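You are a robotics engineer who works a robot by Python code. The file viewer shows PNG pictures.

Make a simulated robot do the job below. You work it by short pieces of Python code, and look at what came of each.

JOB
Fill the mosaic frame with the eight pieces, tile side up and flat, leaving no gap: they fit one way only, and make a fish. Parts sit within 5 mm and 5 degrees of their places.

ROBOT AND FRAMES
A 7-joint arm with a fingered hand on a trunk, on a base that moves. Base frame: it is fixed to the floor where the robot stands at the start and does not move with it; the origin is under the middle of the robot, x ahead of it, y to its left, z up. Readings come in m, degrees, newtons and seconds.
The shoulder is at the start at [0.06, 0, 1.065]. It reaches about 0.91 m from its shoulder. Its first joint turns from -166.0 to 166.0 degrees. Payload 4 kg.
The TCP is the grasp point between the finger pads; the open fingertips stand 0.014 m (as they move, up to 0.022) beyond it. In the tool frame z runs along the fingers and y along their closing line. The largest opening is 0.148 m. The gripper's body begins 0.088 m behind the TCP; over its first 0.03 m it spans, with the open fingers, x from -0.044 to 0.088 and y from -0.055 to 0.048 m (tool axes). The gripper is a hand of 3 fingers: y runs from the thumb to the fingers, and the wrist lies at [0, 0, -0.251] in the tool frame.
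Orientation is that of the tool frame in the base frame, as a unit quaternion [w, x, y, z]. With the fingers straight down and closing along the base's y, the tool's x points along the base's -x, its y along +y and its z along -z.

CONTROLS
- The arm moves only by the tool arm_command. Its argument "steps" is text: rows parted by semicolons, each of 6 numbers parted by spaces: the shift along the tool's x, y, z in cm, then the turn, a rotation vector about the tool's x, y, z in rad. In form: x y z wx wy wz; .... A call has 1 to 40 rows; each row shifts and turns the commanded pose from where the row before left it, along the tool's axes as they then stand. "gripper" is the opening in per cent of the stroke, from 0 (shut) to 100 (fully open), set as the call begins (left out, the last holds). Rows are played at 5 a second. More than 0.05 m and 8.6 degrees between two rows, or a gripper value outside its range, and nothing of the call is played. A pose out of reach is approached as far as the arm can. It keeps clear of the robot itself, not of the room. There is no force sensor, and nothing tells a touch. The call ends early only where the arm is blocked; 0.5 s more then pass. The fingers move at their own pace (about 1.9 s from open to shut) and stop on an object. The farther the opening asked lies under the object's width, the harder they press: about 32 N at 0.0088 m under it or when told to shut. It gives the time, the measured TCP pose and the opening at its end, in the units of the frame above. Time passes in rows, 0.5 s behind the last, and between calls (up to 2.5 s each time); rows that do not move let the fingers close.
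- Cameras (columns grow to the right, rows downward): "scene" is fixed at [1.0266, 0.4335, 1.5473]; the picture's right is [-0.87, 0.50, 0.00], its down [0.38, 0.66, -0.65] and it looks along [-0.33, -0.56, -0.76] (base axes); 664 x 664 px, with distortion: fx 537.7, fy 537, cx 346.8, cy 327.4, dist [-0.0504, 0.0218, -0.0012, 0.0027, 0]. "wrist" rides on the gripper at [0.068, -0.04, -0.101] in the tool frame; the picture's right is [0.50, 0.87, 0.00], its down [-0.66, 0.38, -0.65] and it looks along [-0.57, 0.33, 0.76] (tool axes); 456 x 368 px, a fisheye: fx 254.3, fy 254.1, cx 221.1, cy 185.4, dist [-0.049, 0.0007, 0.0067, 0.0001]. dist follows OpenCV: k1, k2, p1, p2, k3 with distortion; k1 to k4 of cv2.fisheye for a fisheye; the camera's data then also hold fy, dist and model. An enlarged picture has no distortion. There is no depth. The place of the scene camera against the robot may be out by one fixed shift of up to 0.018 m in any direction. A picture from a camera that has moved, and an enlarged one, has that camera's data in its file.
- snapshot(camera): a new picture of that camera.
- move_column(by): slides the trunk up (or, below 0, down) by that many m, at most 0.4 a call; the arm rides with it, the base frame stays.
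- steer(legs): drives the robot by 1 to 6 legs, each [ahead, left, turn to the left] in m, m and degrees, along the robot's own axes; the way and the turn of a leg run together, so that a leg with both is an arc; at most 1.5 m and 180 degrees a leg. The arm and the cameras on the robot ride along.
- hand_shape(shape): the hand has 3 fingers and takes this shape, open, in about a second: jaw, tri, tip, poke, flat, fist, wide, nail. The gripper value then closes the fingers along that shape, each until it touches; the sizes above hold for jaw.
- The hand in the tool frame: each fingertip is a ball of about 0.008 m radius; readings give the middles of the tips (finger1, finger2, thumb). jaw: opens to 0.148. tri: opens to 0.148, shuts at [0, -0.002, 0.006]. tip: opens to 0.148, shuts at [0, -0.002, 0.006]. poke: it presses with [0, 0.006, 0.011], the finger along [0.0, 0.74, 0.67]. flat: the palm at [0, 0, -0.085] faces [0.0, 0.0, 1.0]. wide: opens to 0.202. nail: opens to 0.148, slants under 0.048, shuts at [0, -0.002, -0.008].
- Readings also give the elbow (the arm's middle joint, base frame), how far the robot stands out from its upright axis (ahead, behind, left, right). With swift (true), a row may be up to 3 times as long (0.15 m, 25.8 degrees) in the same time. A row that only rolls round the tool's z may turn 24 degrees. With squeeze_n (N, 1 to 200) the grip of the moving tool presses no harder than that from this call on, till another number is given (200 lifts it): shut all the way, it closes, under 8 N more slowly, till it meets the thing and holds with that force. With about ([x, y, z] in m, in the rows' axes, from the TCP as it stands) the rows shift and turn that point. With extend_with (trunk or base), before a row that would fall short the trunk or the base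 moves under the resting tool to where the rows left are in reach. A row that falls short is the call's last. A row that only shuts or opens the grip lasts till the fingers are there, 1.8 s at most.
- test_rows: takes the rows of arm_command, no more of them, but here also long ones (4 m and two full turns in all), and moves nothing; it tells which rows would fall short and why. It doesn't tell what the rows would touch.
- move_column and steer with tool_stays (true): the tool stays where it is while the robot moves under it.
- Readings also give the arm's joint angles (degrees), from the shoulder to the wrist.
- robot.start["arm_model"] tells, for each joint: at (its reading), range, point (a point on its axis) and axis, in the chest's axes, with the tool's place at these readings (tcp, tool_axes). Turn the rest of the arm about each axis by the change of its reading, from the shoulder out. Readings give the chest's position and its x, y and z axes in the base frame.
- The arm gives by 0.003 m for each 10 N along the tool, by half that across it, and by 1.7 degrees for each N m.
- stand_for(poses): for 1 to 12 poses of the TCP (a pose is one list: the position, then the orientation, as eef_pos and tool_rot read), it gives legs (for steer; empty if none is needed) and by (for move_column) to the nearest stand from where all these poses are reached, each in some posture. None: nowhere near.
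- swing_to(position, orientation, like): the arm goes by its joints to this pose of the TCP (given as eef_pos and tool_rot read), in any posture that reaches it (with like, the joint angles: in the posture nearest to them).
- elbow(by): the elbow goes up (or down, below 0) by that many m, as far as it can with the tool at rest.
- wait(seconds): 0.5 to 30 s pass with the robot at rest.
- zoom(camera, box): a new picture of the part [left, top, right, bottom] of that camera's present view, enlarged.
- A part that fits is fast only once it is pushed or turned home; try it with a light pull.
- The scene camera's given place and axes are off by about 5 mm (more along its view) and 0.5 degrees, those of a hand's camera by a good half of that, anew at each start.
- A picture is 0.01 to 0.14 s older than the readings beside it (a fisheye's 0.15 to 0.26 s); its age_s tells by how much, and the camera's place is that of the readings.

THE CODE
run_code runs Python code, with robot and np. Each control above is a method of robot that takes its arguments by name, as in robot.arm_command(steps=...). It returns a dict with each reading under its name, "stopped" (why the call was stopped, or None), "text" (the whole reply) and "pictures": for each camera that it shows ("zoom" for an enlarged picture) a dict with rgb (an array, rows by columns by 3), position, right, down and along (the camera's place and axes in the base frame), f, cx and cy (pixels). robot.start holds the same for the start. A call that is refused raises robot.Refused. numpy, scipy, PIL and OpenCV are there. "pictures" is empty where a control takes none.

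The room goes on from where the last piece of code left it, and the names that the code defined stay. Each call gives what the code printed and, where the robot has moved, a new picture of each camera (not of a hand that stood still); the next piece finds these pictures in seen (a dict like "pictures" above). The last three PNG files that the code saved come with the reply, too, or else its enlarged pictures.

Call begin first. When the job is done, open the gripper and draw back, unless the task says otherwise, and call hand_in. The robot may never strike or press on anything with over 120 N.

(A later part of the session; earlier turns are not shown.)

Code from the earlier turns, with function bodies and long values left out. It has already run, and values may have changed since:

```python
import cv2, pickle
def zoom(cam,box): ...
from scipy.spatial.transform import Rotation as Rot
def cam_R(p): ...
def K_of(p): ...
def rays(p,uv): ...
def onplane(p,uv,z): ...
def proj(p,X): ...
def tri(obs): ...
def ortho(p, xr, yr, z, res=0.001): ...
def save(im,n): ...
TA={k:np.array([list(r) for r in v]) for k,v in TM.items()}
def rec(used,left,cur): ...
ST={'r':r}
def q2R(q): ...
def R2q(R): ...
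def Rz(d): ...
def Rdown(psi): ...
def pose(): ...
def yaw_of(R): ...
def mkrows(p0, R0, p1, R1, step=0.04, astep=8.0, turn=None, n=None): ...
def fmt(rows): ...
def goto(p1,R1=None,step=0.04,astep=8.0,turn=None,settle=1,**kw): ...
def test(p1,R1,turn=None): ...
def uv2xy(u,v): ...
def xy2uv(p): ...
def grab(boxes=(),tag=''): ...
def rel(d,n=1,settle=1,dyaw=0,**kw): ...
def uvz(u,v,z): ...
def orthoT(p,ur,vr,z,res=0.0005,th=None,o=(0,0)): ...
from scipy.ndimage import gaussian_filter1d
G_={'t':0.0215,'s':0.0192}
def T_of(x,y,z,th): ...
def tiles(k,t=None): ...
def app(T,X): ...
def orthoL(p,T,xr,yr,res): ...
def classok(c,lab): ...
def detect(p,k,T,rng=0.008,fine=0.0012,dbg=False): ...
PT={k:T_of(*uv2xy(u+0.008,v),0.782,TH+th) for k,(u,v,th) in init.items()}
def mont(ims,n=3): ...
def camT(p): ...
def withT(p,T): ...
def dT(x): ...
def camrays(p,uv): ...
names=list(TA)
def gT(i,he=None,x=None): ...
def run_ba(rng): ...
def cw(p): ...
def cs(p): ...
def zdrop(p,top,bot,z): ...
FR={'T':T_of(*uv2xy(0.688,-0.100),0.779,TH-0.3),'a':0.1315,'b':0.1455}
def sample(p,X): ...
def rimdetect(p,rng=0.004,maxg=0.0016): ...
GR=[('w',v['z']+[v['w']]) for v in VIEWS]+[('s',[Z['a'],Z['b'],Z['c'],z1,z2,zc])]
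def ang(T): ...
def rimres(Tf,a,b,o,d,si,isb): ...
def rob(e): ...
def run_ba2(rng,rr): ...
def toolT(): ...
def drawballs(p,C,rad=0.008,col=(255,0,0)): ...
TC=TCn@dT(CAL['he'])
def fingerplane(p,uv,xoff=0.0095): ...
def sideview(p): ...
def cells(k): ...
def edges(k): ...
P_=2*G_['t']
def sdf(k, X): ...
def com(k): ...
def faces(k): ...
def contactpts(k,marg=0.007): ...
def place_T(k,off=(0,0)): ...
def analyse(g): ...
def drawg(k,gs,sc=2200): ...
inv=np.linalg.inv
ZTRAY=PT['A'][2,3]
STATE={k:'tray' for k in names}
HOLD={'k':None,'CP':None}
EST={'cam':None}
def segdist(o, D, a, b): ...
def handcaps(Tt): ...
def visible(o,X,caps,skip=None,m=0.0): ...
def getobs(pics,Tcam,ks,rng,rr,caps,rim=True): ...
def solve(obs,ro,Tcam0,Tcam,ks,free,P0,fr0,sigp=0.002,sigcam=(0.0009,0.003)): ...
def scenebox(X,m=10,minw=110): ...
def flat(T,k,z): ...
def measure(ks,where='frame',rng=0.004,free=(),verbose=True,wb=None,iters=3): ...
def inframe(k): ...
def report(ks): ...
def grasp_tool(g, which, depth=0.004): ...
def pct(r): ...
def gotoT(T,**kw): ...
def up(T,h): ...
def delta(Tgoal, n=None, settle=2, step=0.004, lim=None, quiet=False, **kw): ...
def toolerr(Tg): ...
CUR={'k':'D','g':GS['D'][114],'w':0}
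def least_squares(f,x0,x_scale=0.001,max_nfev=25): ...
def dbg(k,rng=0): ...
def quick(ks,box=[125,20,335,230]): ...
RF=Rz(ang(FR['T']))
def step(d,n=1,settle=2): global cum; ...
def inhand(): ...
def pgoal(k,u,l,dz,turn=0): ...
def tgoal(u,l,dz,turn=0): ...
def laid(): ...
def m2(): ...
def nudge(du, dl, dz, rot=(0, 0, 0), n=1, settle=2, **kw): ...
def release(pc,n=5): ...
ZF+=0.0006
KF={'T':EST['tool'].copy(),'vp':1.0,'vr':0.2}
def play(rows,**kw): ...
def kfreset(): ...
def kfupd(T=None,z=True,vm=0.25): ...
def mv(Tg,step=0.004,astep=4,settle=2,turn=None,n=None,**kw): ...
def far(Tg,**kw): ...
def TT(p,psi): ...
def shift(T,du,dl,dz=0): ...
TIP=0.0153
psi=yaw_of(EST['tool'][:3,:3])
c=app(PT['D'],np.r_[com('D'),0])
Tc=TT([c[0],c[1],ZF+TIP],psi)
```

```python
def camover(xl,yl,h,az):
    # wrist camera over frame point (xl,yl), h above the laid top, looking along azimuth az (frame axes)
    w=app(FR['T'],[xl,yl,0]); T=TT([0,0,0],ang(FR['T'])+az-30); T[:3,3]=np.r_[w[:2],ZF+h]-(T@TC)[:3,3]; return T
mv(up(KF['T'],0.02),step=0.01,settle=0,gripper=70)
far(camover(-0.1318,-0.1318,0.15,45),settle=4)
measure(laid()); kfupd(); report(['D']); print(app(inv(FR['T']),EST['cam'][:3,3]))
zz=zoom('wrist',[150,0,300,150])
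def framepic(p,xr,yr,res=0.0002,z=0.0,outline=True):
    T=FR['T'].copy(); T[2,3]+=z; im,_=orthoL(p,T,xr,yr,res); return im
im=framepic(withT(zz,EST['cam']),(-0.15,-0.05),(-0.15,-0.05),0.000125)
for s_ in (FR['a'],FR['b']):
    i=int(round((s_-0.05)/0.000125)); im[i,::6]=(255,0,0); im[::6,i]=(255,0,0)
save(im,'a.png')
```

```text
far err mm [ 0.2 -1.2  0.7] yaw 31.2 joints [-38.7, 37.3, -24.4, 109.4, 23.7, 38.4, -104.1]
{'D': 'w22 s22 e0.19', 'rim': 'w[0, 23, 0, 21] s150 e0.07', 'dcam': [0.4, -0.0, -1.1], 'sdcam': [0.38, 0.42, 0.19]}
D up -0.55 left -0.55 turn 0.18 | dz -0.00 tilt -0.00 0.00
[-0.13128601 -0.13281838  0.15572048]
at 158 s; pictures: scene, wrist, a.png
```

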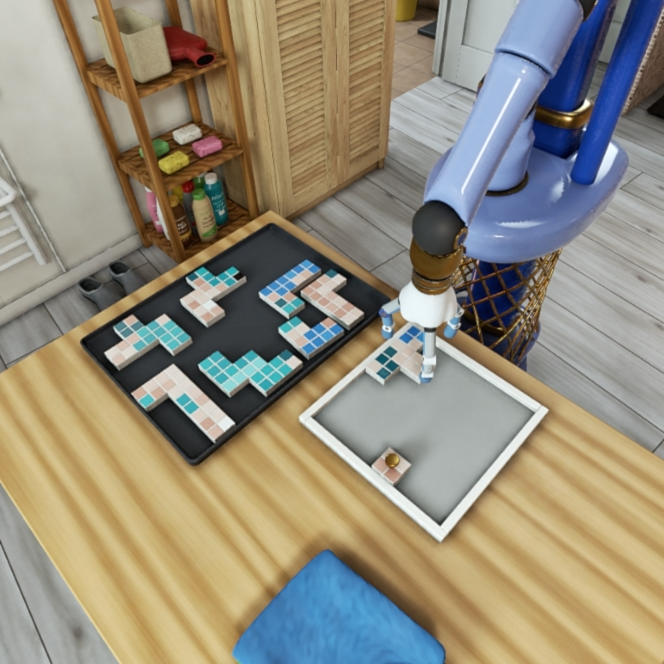

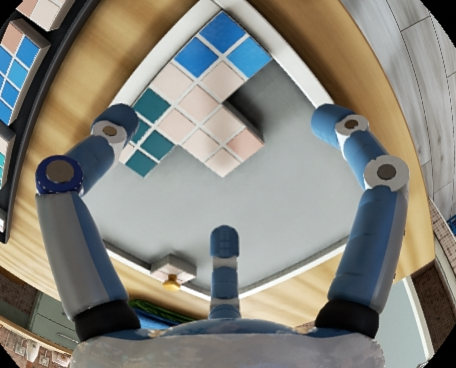

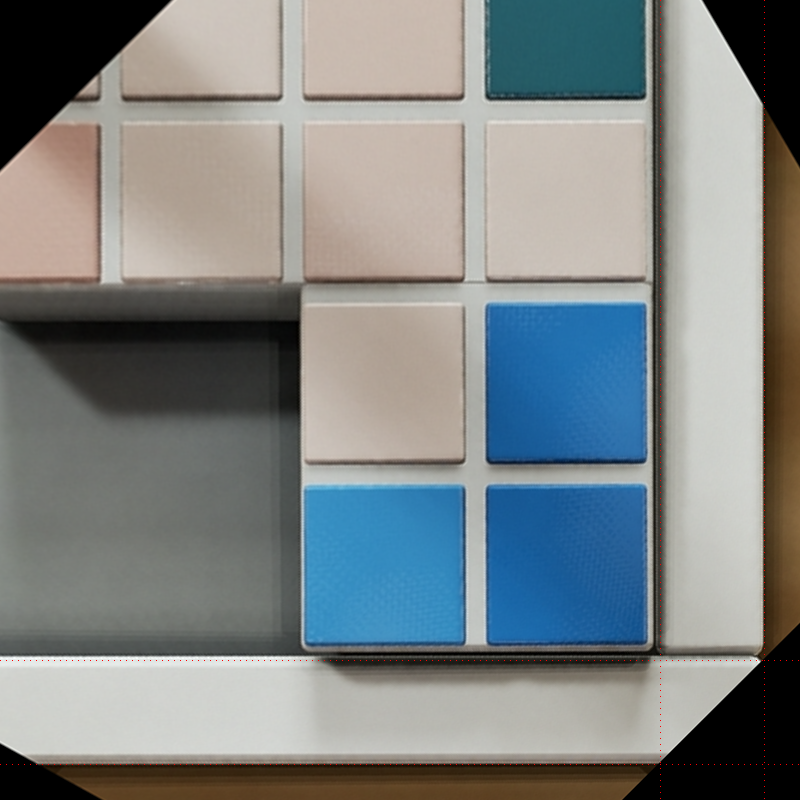

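```python
FR['a']=0.1321; GAP=0.00055; TIP=0.0170
def inside(k,X):
    X=np.asarray(X)[...,:2]; cs_=set(cells(k)); d=np.full(X.shape[:-1],9.)
    for i in range(-1,5):
        for j in range(-1,5):
            if (i,j) in cs_: continue
            q=np.abs(X-np.array([-(i+.5)*P_,-(j+.5)*P_]))-P_/2
            d=np.minimum(d,np.linalg.norm(np.maximum(q,0),axis=-1)+np.minimum(q.max(-1),0))
    return np.where(sdf(k,X)<GAP+1e-9,d,-1)
def toptri(k,marg=0.009,rmax=0.04):
    best=None; cm=com(k)
    o=np.stack(np.meshgrid(np.arange(-0.02,0.0201,0.002),np.arange(-0.02,0.0201,0.002)),-1).reshape(-1,2)
    for r in np.arange(0.016,rmax,0.002):
        for a in range(0,120,5):
            u=np.array([[np.cos(t),np.sin(t)] for t in np.radians([a,a+120,a+240])]); Q=cm+o[:,None]+r*u
            ok=inside(k,Q).min(1)>marg
            if ok.any():
                sc=np.where(ok,r-1.2*np.linalg.norm(o,axis=1),-1); i=sc.argmax()
                if best is None or sc[i]>best[0]: best=(sc[i],dict(k=k,c=cm+o[i],r=r,ud=u,Q=Q[i]))
    return best[1]
def toptool(k,g,pref):
    Ts=[PT[k]@grasp_tool(g,w,0.006-TIP) for w in range(3)]
    return min(Ts,key=lambda T:abs((yaw_of(T[:3,:3])-pref+180)%360-180))
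def uvof(k): return np.r_[(app(PT[k],np.r_[com(k),0])@Rz(ang(FR['T'])))[:2]*1000,ang(PT[k])-ang(FR['T'])].round(1)
gt=toptri('E'); print(gt); Tc=toptool('E',gt,0); print(yaw_of(Tc[:3,:3]))
far(up(Tc,0.06),gripper=pct(gt['r']),settle=0); far(up(Tc,0.008),step=0.015)
measure(['E','F','G','C'],'tray',rng=0.004,iters=2); kfupd(); toolerr(up(Tc,0.008)); print(uvof('E'))
mv(up(Tc,-0.002),step=0.002); measure(['E','F','G'],'tray',rng=0.003,iters=2); toolerr(Tc)
mv(shift(Tc,0,-8,-2),step=0.002); PT['E']=shift(PT['E'],0,-4); measure(['E','F','G'],'tray',rng=0.007,iters=3); toolerr(Tc); print(uvof('E'))
```

```text
{'k': 'E', 'c': array([-0.04678438, -0.04878438]), 'r': np.float64(0.03800000000000002), 'ud': array([[ 0.34202014,  0.93969262],
       [-0.98480775, -0.17364818],
       [ 0.64278761, -0.76604444]]), 'Q': array([[-0.03378761, -0.01307606],
       [-0.08420707, -0.05538301],
       [-0.02235845, -0.07789406]])}
56.373281653770725
far err mm [ 0.4 -3.1  2.9] yaw 56.2 joints [5.3, 36.3, -18.5, 101.9, 15.7, 44.3, -160.7]
far err mm [-0.7 -1.2 -0.7] yaw 56.2 joints [11.5, 41.6, -9.9, 102.8, 11.1, 36.5, -156.8]
{'E': 'w12 s7 e0.15', 'F': 'w11 s12 e0.25', 'G': 'w1 s11 e0.16', 'C': 'w5 s18 e0.25', 'dcam': [-1.1, 0.6, 0.7], 'sdcam': [0.31, 0.3, 0.18]}
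tool-goal mm [ 0.07 -0.37 -0.53] deg [ 0.06  0.01 -0.25]
[ 6.407e+02 -4.816e+02  1.000e-01]
{'E': 'w11 s6 e0.12', 'F': 'w11 s16 e0.30', 'G': 'w0 s11 e0.11', 'dcam': [0.9, -0.2, 0.1], 'sdcam': [0.35, 0.32, 0.27]}
tool-goal mm [0.48 0.52 0.09] deg [ 0.17  0.1  -0.02]
{'E': 'w12 s6 e0.14', 'F': 'w11 s14 e0.19', 'G': 'w6 s11 e0.16', 'dcam': [-0.3, 0.8, -0.8], 'sdcam': [0.32, 0.28, 0.27]}
tool-goal mm [-0.51 -6.37  0.52] deg [0.39 0.   0.09]
[ 6.408e+02 -4.818e+02  2.000e-01]
at 165 s; pictures: scene, wrist, 369_zoom.png, 370_zoom.png, 371_zoom.png
```

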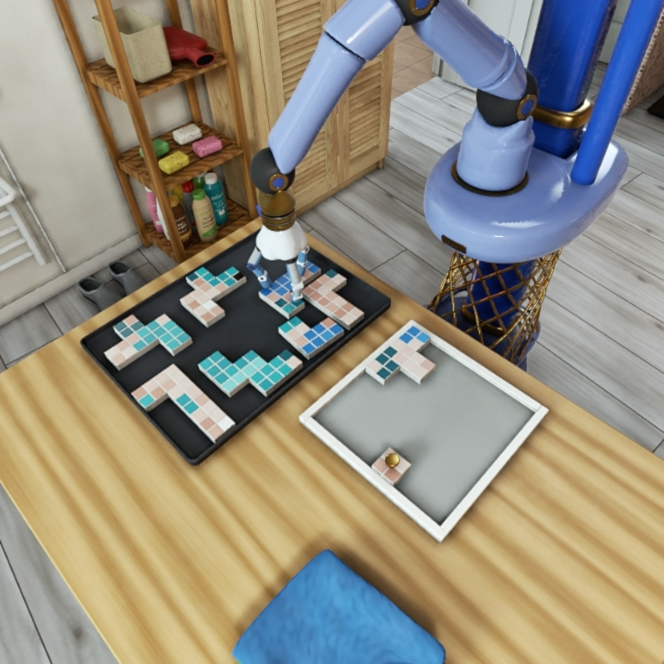

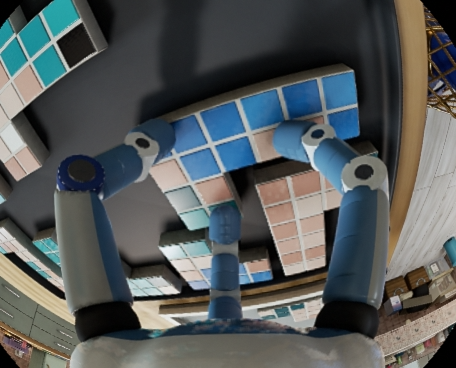

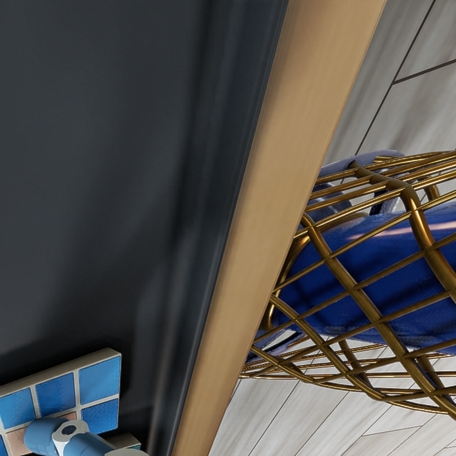

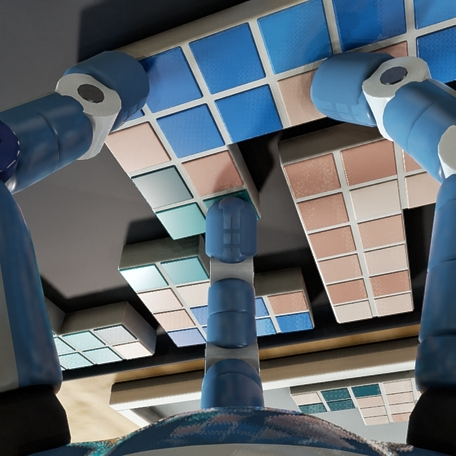

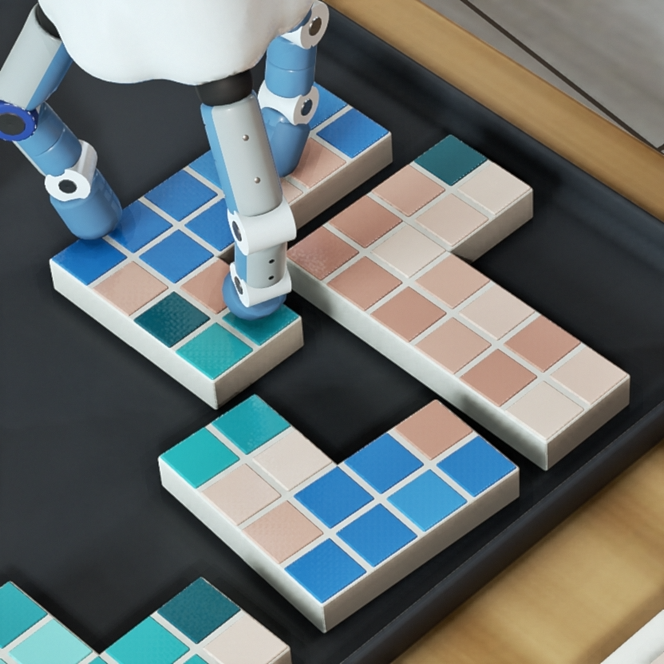

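```python
mv(up(KF['T'],0.04),step=0.01)
# silhouette of the tray's left rim (outer side), seen from views on the right, and its inner side from the left
rows=[]
for i in range(len(GR)):
    for p in GR[i][1]:
        pc=withT(p,gT(i)); c=pc['position']@RF
        if c[1]>-0.33: continue
        us=np.arange(0.56,0.95,0.0005); vs=np.arange(-0.325,-0.285,0.0001)
        X=np.stack([*np.meshgrid(us,vs,indexing='ij'),np.full((len(us),len(vs)),0.772)],-1)@RF.T
        im,ok=sample(pc,X); res=[]
        for j in range(0,len(us)-20,20):
            if ok[j:j+20].all() and abs(us[j]-c[0])<0.2:
                pr=im[j:j+20].astype(float).mean(0); s_=pr[:,0]-pr[:,2]; g=gaussian_filter1d(s_,4,order=1); m=g.argmax()
                if 30<m<len(vs)-30 and pr[m-20].max()<110 and s_[m+20]>30: res.append(vs[m])
        if len(res)>3: print(i,len(res),'tan %.2f'%((np.median(res)-c[1])/(c[2]-0.772)),'v %.4f'%np.median(res),np.std(res).round(4))
ims=[]
for i in (12,13):
    p=withT(GR[i][1][2],gT(i)); T=PT['F']@dT(np.r_[0,0,0,0,0,0]); T=T@np.array([[0,-1,0,0],[0,0,1,-0.0005],[1,0,0,0],[0,0,0,1.]]); 
    im,_=orthoL(p,T,(-0.025,0.005),(-0.06,0.05),0.000125)
    for y in range(40,240,40): im[y,::5]=(255,255,0)
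    ims.append(im); print((p['position']@RF).round(3))
save(np.vstack(ims),'a.png')
```

```text
0 14 tan 0.96 v -0.3011 0.0002
0 15 tan 0.95 v -0.3024 0.0004
1 8 tan 1.49 v -0.2976 0.0001
1 16 tan 1.48 v -0.2993 0.0004
2 6 tan 1.25 v -0.3002 0.0004
4 11 tan 0.16 v -0.3050 0.0001
5 16 tan 0.36 v -0.3041 0.0001
5 15 tan 0.36 v -0.3039 0.0001
[ 0.658 -0.043  1.031]
[ 0.657 -0.173  1.032]
at 167 s; pictures: scene, wrist, a.png
```

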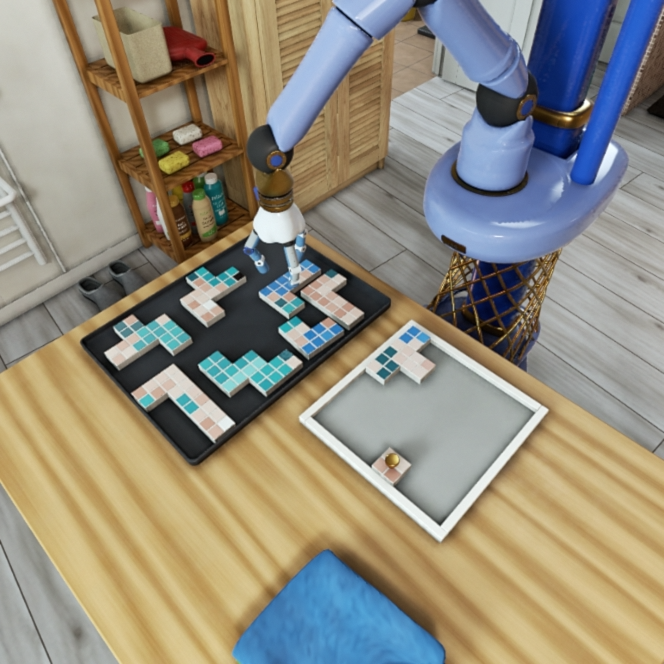

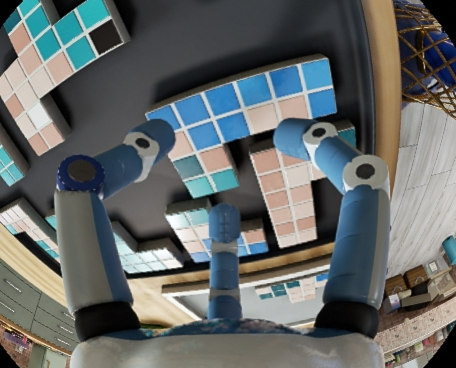

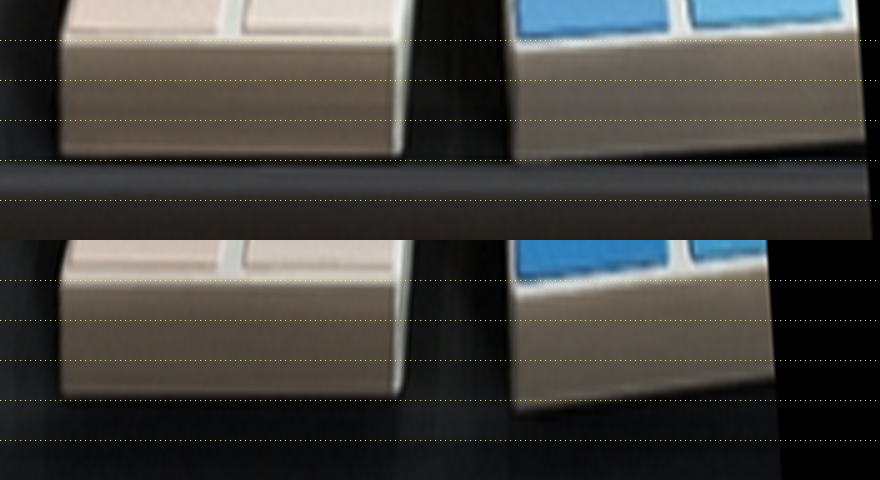

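```python
BALLZ=0.0092
FU={'f2':np.array([-0.866,0.5,0]),'f1':np.array([0.866,0.5,0]),'th':np.array([0,-1.,0])}; FAZ={'f2':30,'f1':150,'th':-90}
def pushpose(ball,az,finger,r=0.062,tilt=12):
    # the finger's ball at 'ball'; it stands on the side 'az' (world deg) of the hand, lower than the other two
    n=Rz(az)[:,0]; R=Rot.from_rotvec(np.cross([0,0,1.],n)*np.radians(tilt)).as_matrix()@Rdown(az-FAZ[finger])
    T=np.eye(4);T[:3,:3]=R;T[:3,3]=np.array(ball)-R@(FU[finger]*r+[0,0,BALLZ]); return T
def balls(T=None):
    T=EST['tool'] if T is None else T
    return app(T,np.array(ST['r']['fingertips'])*[1,1,0]+[0,0,BALLZ])
b=app(PT['E'],[-0.028,0.008+0.008,-0.002]); Tp=pushpose(b,ang(PT['E'])+90,'f1')
print(app(Tp,np.array([FU[f]*0.062+[0,0,BALLZ] for f in FU])).round(4),yaw_of(Tp[:3,:3]))
far(up(Tp,0.05),gripper=pct(0.062),settle=0); far(up(Tp,0.018),step=0.012,settle=3)
measure(['E','F','G','H'],'tray',rng=0.004); kfupd(); toolerr(up(Tp,0.018)); print(ST['r']['fingertips'])
```

```text
[[ 0.8326 -0.2809  0.7956]
 [ 0.7555 -0.2087  0.7763]
 [ 0.7296 -0.3111  0.7956]] -43.112408929550725
far err mm [ 1.1  0.9 -1. ] yaw -43.4 joints [-18.0, 43.9, -40.2, 101.8, 22.8, 41.4, -58.8]
far err mm [-1.5 -0.1 -1.2] yaw -43.1 joints [-16.9, 48.2, -38.7, 101.9, 26.6, 37.8, -61.1]
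{'E': 'w29 s10 e0.11', 'F': 'w10 s12 e0.19', 'G': 'w6 s11 e0.14', 'H': 'w0 s19 e0.17', 'dcam': [0.6, -1.2, -0.7], 'sdcam': [0.31, 0.29, 0.16]}
tool-goal mm [-0.8   1.52 -2.14] deg [-0.07 -0.13  0.04]
[[0.0538, 0.0312, 0.0063], [-0.0544, 0.0307, 0.0053], [0.0002, -0.0614, 0.0058]]
at 171 s; pictures: scene, wrist, 379_zoom.png, 380_zoom.png, 381_zoom.png
```

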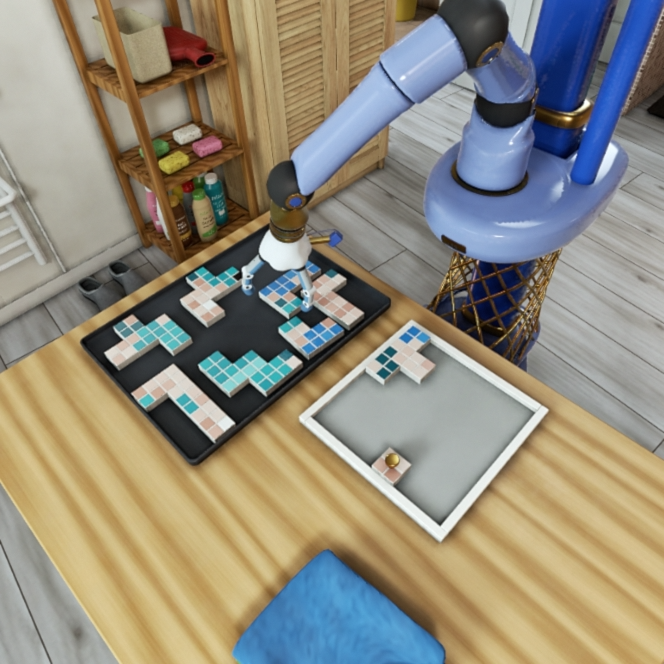

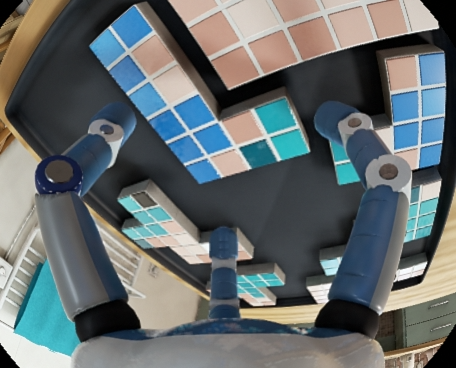

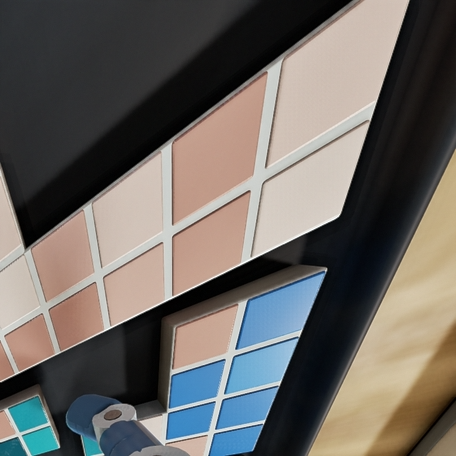

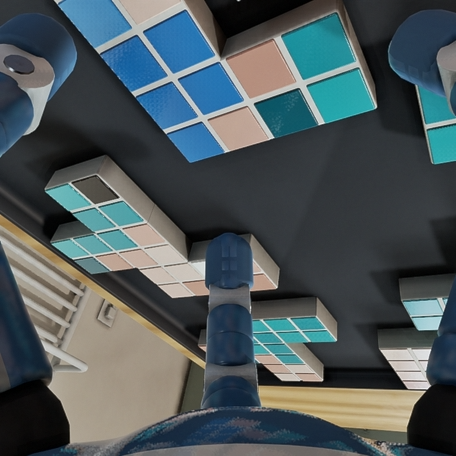

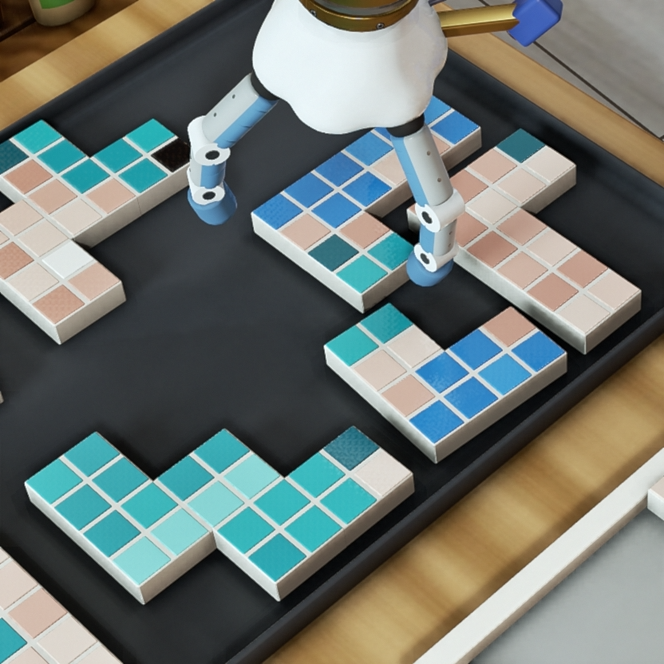

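```python
mv(Tp,step=0.005); mv(shift(Tp,3,-46),step=0.004,settle=1); mv(shift(Tp,3,-42),settle=0); mv(shift(Tp,3,-42,35),step=0.01)
TLAB={c:cv2.cvtColor(np.float32([[v]])/255,cv2.COLOR_RGB2Lab)[0,0] for c,v in dict(p=(225,200,188),T=(55,180,185),l=(135,218,218),d=(45,105,118),B=(55,135,205),K=(25,20,20),W=(235,238,240)).items()}
def refind(k,p=None,dxy=0.05,dth=30,z=None):
    if p is None: p=cs(zoom('scene',scenebox(app(PT[k],tiles(k)[1]),40)))
    c=np.r_[com(k),0]; res=0.001; best=(1e9,); nr,nc=TA[k].shape; t=G_['t']; base=flat(PT[k],k,app(PT[k],c)[2] if z is None else z)
    n=int(round(t/res*nr))+12; m=int(round(t/res*nc))+12
    I,J=np.meshgrid((np.arange(n)-6+.5)*res/t,(np.arange(m)-6+.5)*res/t,indexing='ij'); tp=np.zeros((n,m,3),np.float32); mk=np.zeros((n,m),np.float32)
    for (i,j) in np.argwhere(TA[k]!='.'):
        cell=(I>=i)&(I<i+1)&(J>=j)&(J<j+1); tp[cell]=(85,0,3); mk[cell]=1
        tp[(abs(I-i-.5)<.44)&(abs(J-j-.5)<.44)]=TLAB[TA[k][i,j]]
    for th in np.arange(-dth,dth+.1,1.0):
        T=base@dT(np.r_[c,0,0,np.radians(th)])@dT(np.r_[-c,0,0,0])
        im,ok=orthoL(p,T,(-nr*t-dxy-0.006,dxy+0.0055),(-nc*t-dxy-0.006,dxy+0.0055),res); lab=cv2.cvtColor(im.astype(np.float32)/255,cv2.COLOR_RGB2Lab)
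        sc=cv2.matchTemplate(lab,tp,cv2.TM_SQDIFF,mask=np.dstack([mk]*3)); a,b=np.unravel_index(sc.argmin(),sc.shape)
        if sc[a,b]<best[0]: best=(sc[a,b],T@T_of(dxy-a*res,dxy-b*res,0,0),th)
    PT[k]=best[1]; print('refind',k,'rms',np.sqrt(best[0]/mk.sum()).round(1),'turn',best[2],uvof(k))
PT['E']=shift(PT['E'],0,-25); refind('E')
measure(['E','F','G','H'],'tray',rng=0.004); kfupd(); print([uvof(k) for k in 'EFG'])
```

```text
refind E rms 19.4 turn -11.0 [ 635.6 -511.9  -10.9]
{'E': 'w24 s9 e0.13', 'F': 'w9 s14 e0.25', 'G': 'w9 s11 e0.23', 'H': 'w0 s19 e0.16', 'dcam': [-0.0, -0.3, -1.7], 'sdcam': [0.33, 0.34, 0.21]}
[array([ 635.4, -512.3,  -10.3]), array([ 604. , -400.9,    0. ]), array([ 698.4, -362.9,   -4. ])]
at 177 s; pictures: scene, wrist, 390_zoom.png, 391_zoom.png, 392_zoom.png
```

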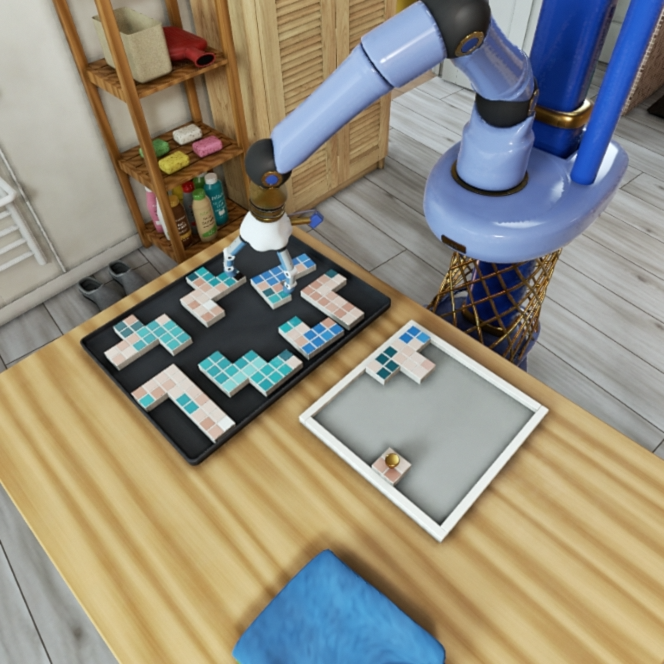

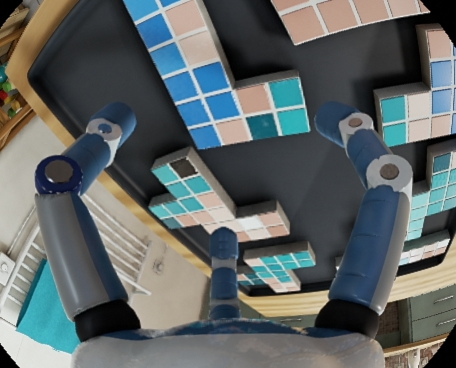

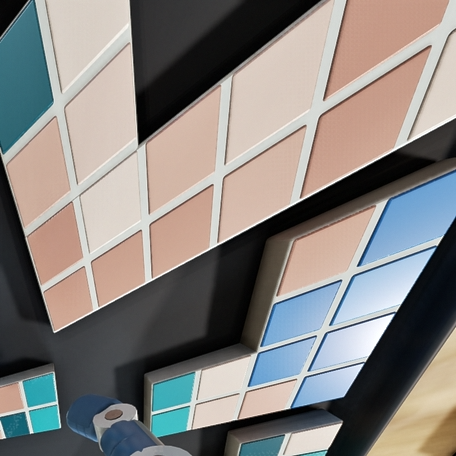

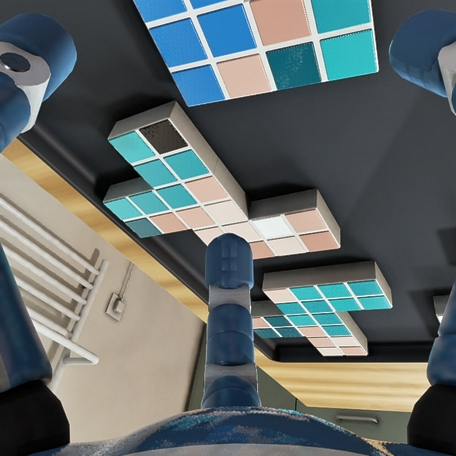

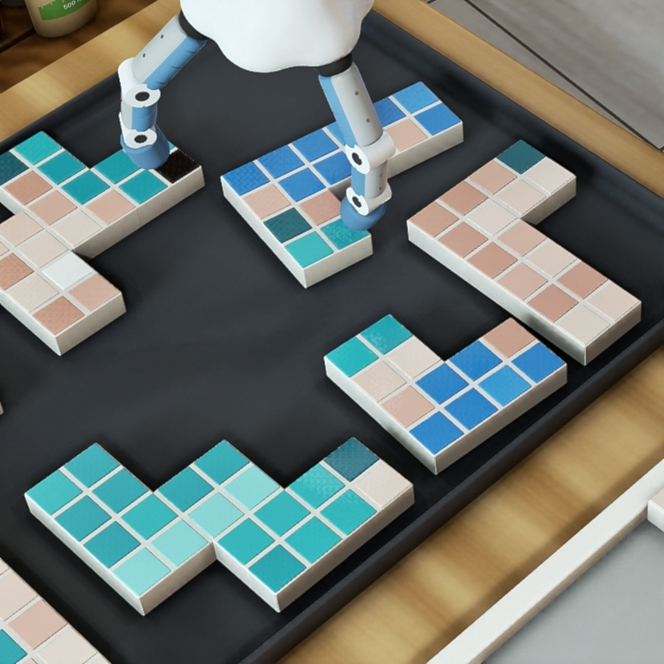

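```python
b=app(PT['G'],[-0.037,0.0085,0.002]); Tp=pushpose(b,ang(FR['T'])+90,'f1')
far(up(Tp,0.03),settle=0); far(up(Tp,0.013),step=0.008,settle=3)
measure(['E','F','G','H'],'tray',rng=0.004); kfupd(); toolerr(up(Tp,0.013))
print((EST['cam'][:3,3]@RF).round(4),(b@RF).round(4))
zz=zoom('wrist',[130,0,360,200]); pc=withT(zz,EST['cam'])
im=orthoT(pc,(0.62,0.74),(-0.38,-0.28),0.7775,0.00015,th=ang(FR['T']))
bb=b@RF; cv2.circle(im,(int((-0.28-bb[1])/0.00015),int((0.74-bb[0])/0.00015)),int(0.008/0.00015),(255,0,0),1)
save(im,'a.png')
```

```text
far err mm [-0.3 -1.3 -2.5] yaw -43.1 joints [-27.0, 49.8, -39.6, 94.9, 24.3, 45.7, -47.8]
far err mm [ 1.3 -0.3 -1.2] yaw -43.1 joints [-26.3, 51.4, -38.4, 94.6, 24.9, 44.2, -47.7]
{'E': 'w6 s4 e0.11', 'F': 'w13 s4 e0.14', 'G': 'w22 s8 e0.16', 'H': 'w17 s19 e0.19', 'dcam': [1.3, -0.8, -0.3], 'sdcam': [0.28, 0.22, 0.18]}
tool-goal mm [ 0.57  1.74 -1.15] deg [-0.06  0.28  0.07]
[ 0.6286 -0.3141  0.9064] [ 0.7009 -0.3183  0.7803]
at 180 s; pictures: scene, wrist, a.png
```

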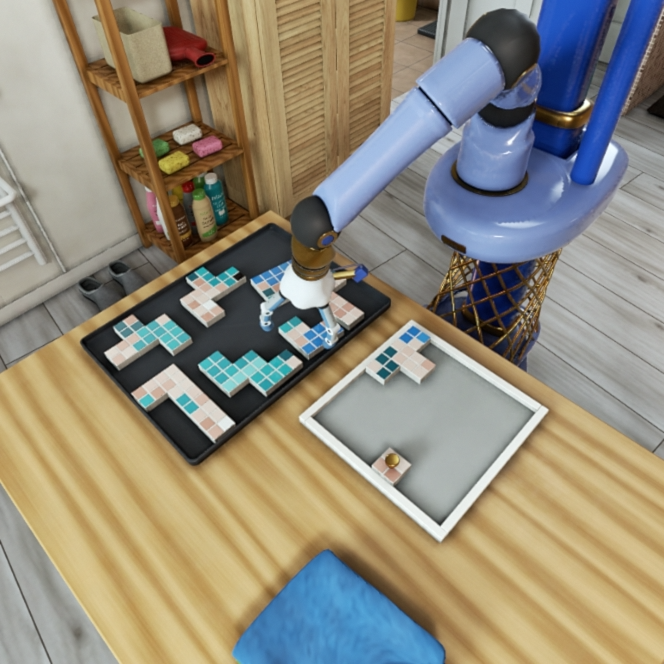

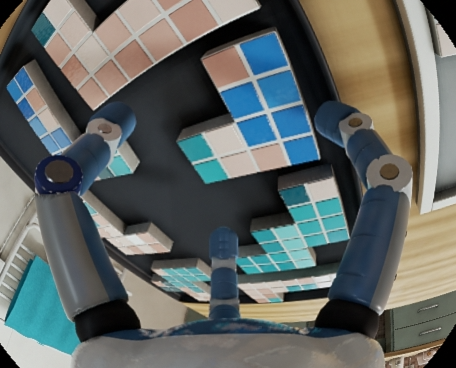

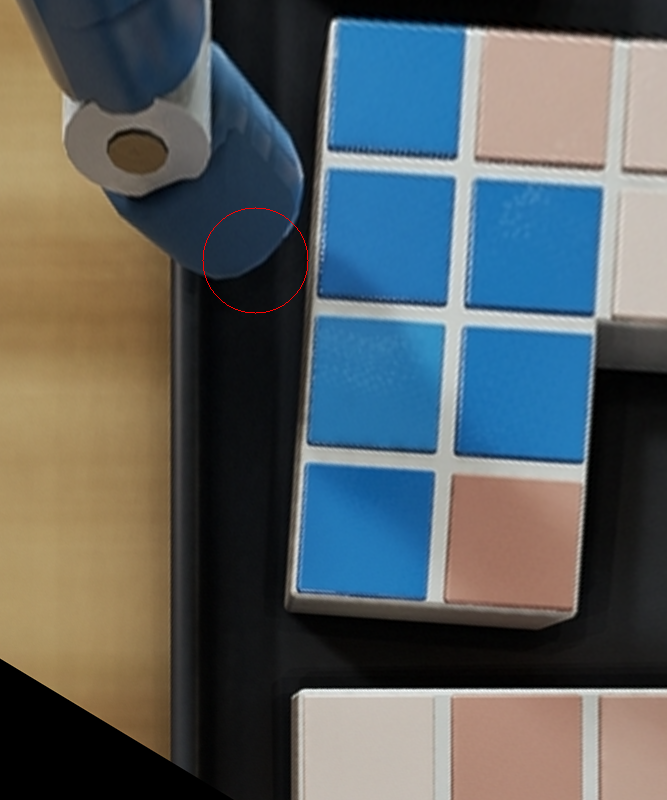

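```python
b=app(PT['G'],[-0.037,0.0075,0.002]); Tp=pushpose(b,ang(FR['T'])+90,'f1',r=0.080,tilt=8)
mv(up(KF['T'],0.012),step=0.006,settle=0); mv(up(Tp,0.022),gripper=pct(0.080),step=0.005,settle=4); mv(up(Tp,0.012))
measure(['E','F','G','H'],'tray',rng=0.003,iters=2); kfupd(); toolerr(up(Tp,0.012)); print(ST['r']['fingertips'])
mv(Tp,step=0.002); measure(['F','G','H'],'tray',rng=0.003,iters=2); toolerr(Tp); print([uvof(k) for k in 'FGH'])
```

```text
{'E': 'w7 s2 e0.17', 'F': 'w11 s6 e0.30', 'G': 'w21 s6 e0.15', 'H': 'w13 s19 e0.14', 'dcam': [0.1, -1.2, -1.1], 'sdcam': [0.28, 0.24, 0.17]}
tool-goal mm [-1.2  -0.72 -0.54] deg [-0.08  0.02 -0.11]
[[0.07, 0.0396, 0.0052], [-0.0699, 0.04, 0.0052], [0.0, -0.0797, 0.0056]]
{'F': 'w10 s7 e0.30', 'G': 'w19 s6 e0.16', 'H': 'w8 s19 e0.16', 'dcam': [-0.2, -0.9, -1.6], 'sdcam': [0.33, 0.28, 0.21]}
tool-goal mm [-0.55 -0.9   0.87] deg [-0.16  0.05 -0.23]
[array([ 6.038e+02, -4.010e+02,  1.000e-01]), array([ 698.4, -363. ,   -4.1]), array([ 828.9, -381.3,    0. ])]
at 186 s; pictures: scene, wrist, 414_zoom.png, 415_zoom.png, 416_zoom.png
```

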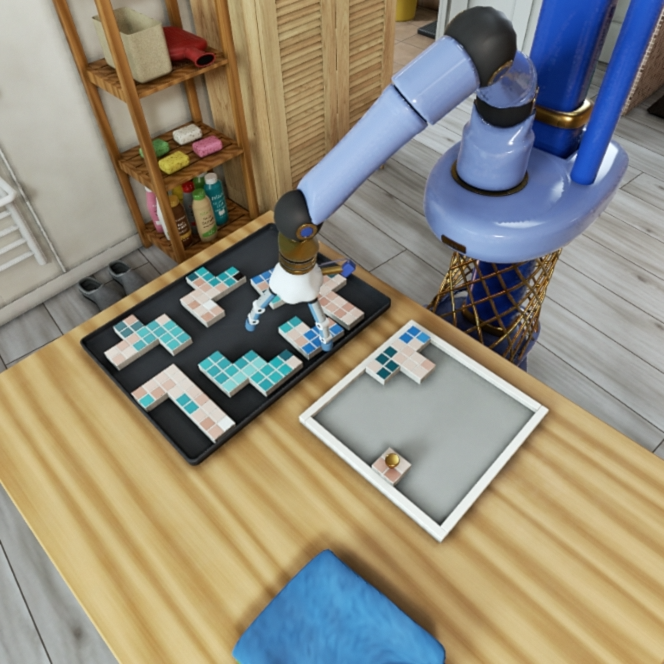

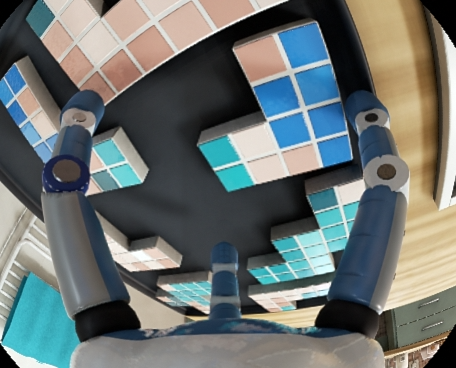

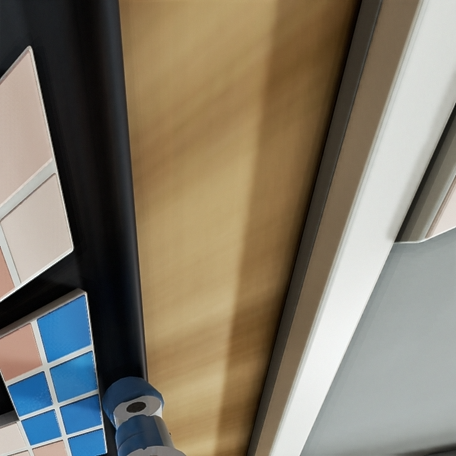

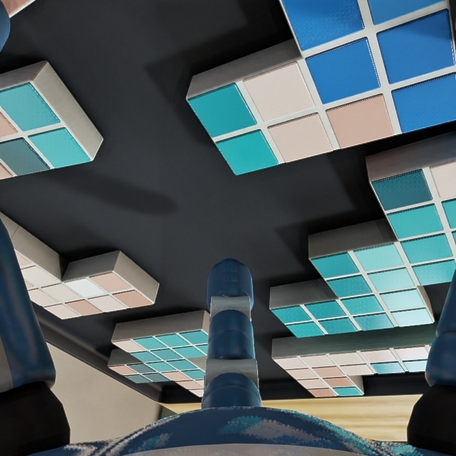

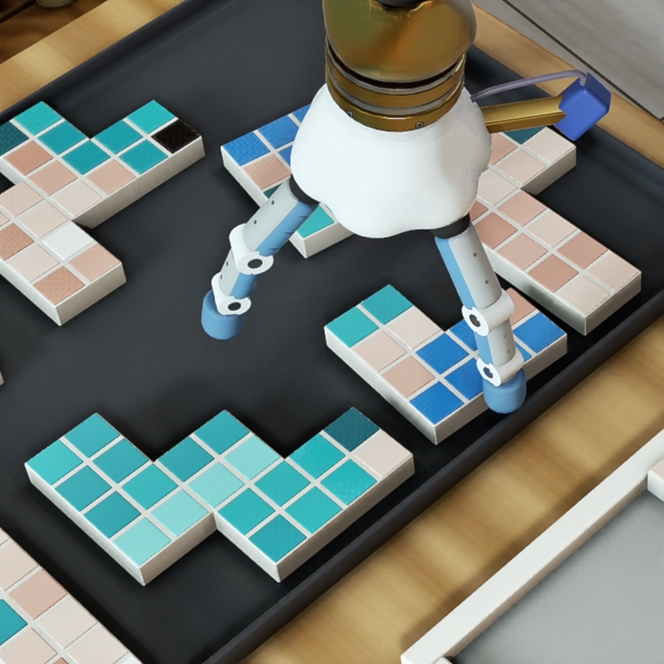

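```python
mv(shift(Tp,0,-4,-0.5),step=0.002,settle=0); mv(shift(Tp,0,-10,-3),step=0.003,settle=0); mv(shift(Tp,0,-36,-3),step=0.004,settle=1); mv(shift(Tp,0,-32,-3),settle=0); mv(shift(Tp,0,-32,35),step=0.01)
PT['G']=shift(PT['G'],0,-33); refind('G')
measure(['E','F','G','H'],'tray',rng=0.004); kfupd(); print([uvof(k) for k in 'EFGH'])
```

```text
refind G rms 20.0 turn 1.0 [ 697.3 -396.9   -3.1]
{'E': 'w20 s6 e0.09', 'F': 'w8 s10 e0.21', 'G': 'w24 s7 e0.17', 'H': 'w8 s19 e0.19', 'dcam': [0.3, -0.8, -0.6], 'sdcam': [0.3, 0.29, 0.15]}
[array([ 635.3, -512.3,  -10.3]), array([ 604.1, -401. ,    0. ]), array([ 697.1, -397.6,   -3.7]), array([ 828.9, -381.2,    0. ])]
at 191 s; pictures: scene, wrist, 426_zoom.png, 427_zoom.png, 428_zoom.png
```

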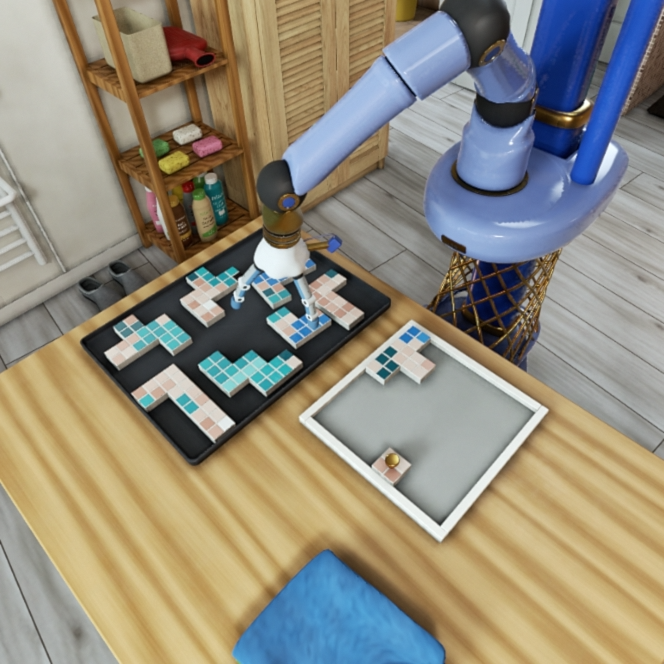

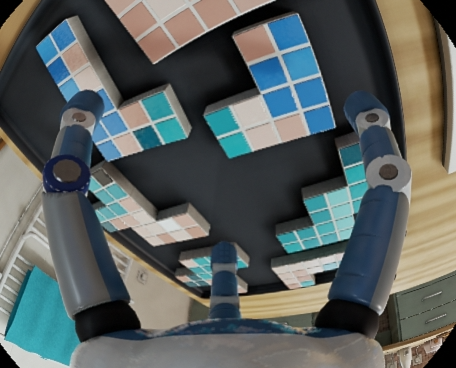

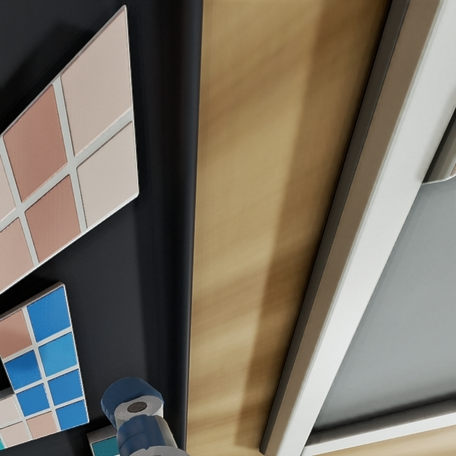

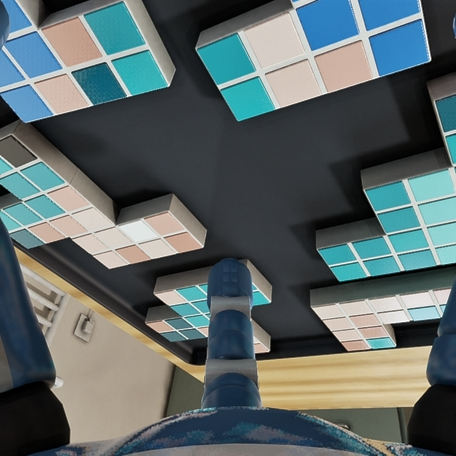

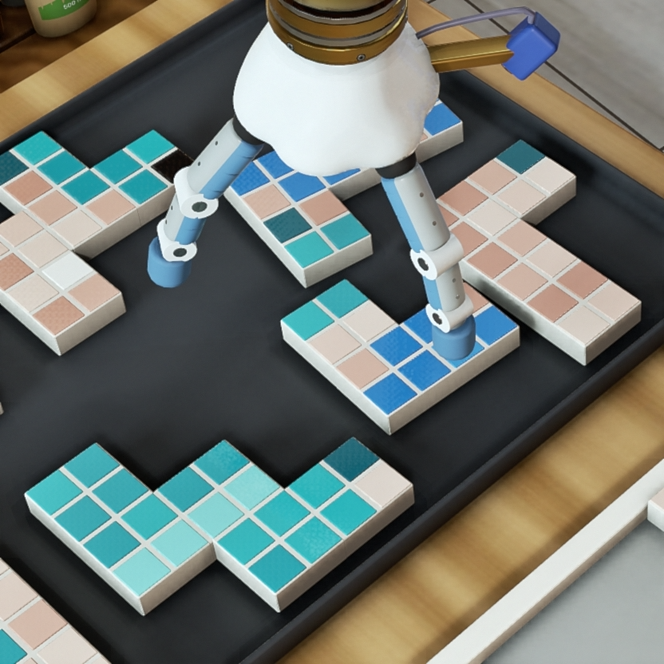

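```python
def mkg(k,c,r,az):
    u=np.array([[np.cos(t),np.sin(t)] for t in np.radians([az,az+120,az+240])]); return dict(k=k,c=np.array(c,float),r=r,ud=u,Q=np.array(c)+r*u)
def near(k,d=0.16):
    c=app(PT[k],np.r_[com(k),0]); return [j for j in names if j!=k and STATE[j]=='tray' and np.linalg.norm(app(PT[j],np.r_[com(j),0])-c)<d]
def clearance(g,dr):
    k=g['k']; W=app(PT[k],np.c_[g['Q']+g['ud']*dr,np.zeros(3)]); o={j:round(1000*float(sdf(j,app(inv(PT[j]),W)).min()),1) for j in names if STATE[j]=='tray'}
    uv=W@RF; o['rim']=round(1000*float(min(uv[:,0].min()-0.530,1.004-uv[:,0].max(),uv[:,1].min()+0.676,-0.310-uv[:,1].max())),1)
    print('clearance',{j:v for j,v in o.items() if v<25})
def approach(g,w,depth,dr,turn=None,off=(0,0)):
    k=g['k']; CUR.update(k=k,g=g,w=w,depth=depth); ks=[k]+near(k); clearance(dict(g,Q=g['Q']+off),dr)
    tg=lambda:PT[k]@T_of(off[0],off[1],0,0)@grasp_tool(g,w,depth); CUR['tg']=tg
    far(up(tg(),0.06),gripper=pct(g['r']+dr),settle=0,turn=turn); far(up(tg(),0.017),step=0.012,settle=3)
    measure(ks,'tray',rng=0.004); kfupd(); toolerr(up(tg(),0.017))
    if np.linalg.norm((EST['tool'][:3,3]-tg()[:3,3])[:2])>0.0012:
        mv(up(tg(),0.015)); measure(ks,'tray',rng=0.003,iters=2,verbose=False); kfupd(); toolerr(up(tg(),0.015))
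    mv(tg(),step=0.003); measure(ks,'tray',rng=0.003,iters=2,verbose=False); kfupd(); toolerr(tg())
    if np.abs(EST['tool'][:3,3]-tg()[:3,3]).max()>0.0009:
        mv(tg()); measure(ks,'tray',rng=0.003,iters=2,verbose=False); kfupd(); toolerr(tg())
def grip(sq=10,lift=0.03):
    k=CUR['k']; HOLD['CP']=inv(EST['cam'])@PT[k]
    r=play([np.zeros(6)]*10,gripper=0,squeeze_n=sq); print(r['opening'],r['fingertips'])
    HOLD['k']=k; STATE[k]='hand'; ks=near(k)
    measure(ks,'tray',rng=0.005); inhand()
    if lift:
        mv(up(KF['T'],0.009),step=0.003,settle=0); mv(up(KF['T'],lift-0.009),step=0.008)
        measure(ks,'tray',rng=0.005); kfupd(); inhand(); print('height',app(PT[k],np.r_[com(k),0])[2]-ZTRAY)
gG=mkg('G',(-0.0263,-0.0263),0.0339,225)
mv(up(KF['T'],0.03),step=0.015,settle=0)
approach(gG,0,0.0,0.008)
```

```text
clearance {'G': 12.7}
far err mm [ 1.6 -1.6 -0.1] yaw -152.5 joints [-28.3, 56.5, -55.9, 92.2, 52.4, 60.8, 36.5]
far err mm [ 0.8 -1.   0.1] yaw -152.5 joints [-26.4, 60.1, -52.1, 92.4, 55.3, 56.5, 35.0]
{'G': 'w17 s5 e0.09', 'H': 'w16 s19 e0.14', 'E': 'w9 s0 e0.20', 'F': 'w11 s7 e0.35', 'dcam': [-0.4, -0.4, -0.3], 'sdcam': [0.23, 0.22, 0.14]}
tool-goal mm [ 0.7   0.59 -0.31] deg [ 0.03  0.14 -0.02]
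tool-goal mm [ 0.89  0.48 -0.84] deg [ 0.11  0.12 -0.02]
at 199 s; pictures: scene, wrist, 441_zoom.png, 442_zoom.png, 443_zoom.png
```

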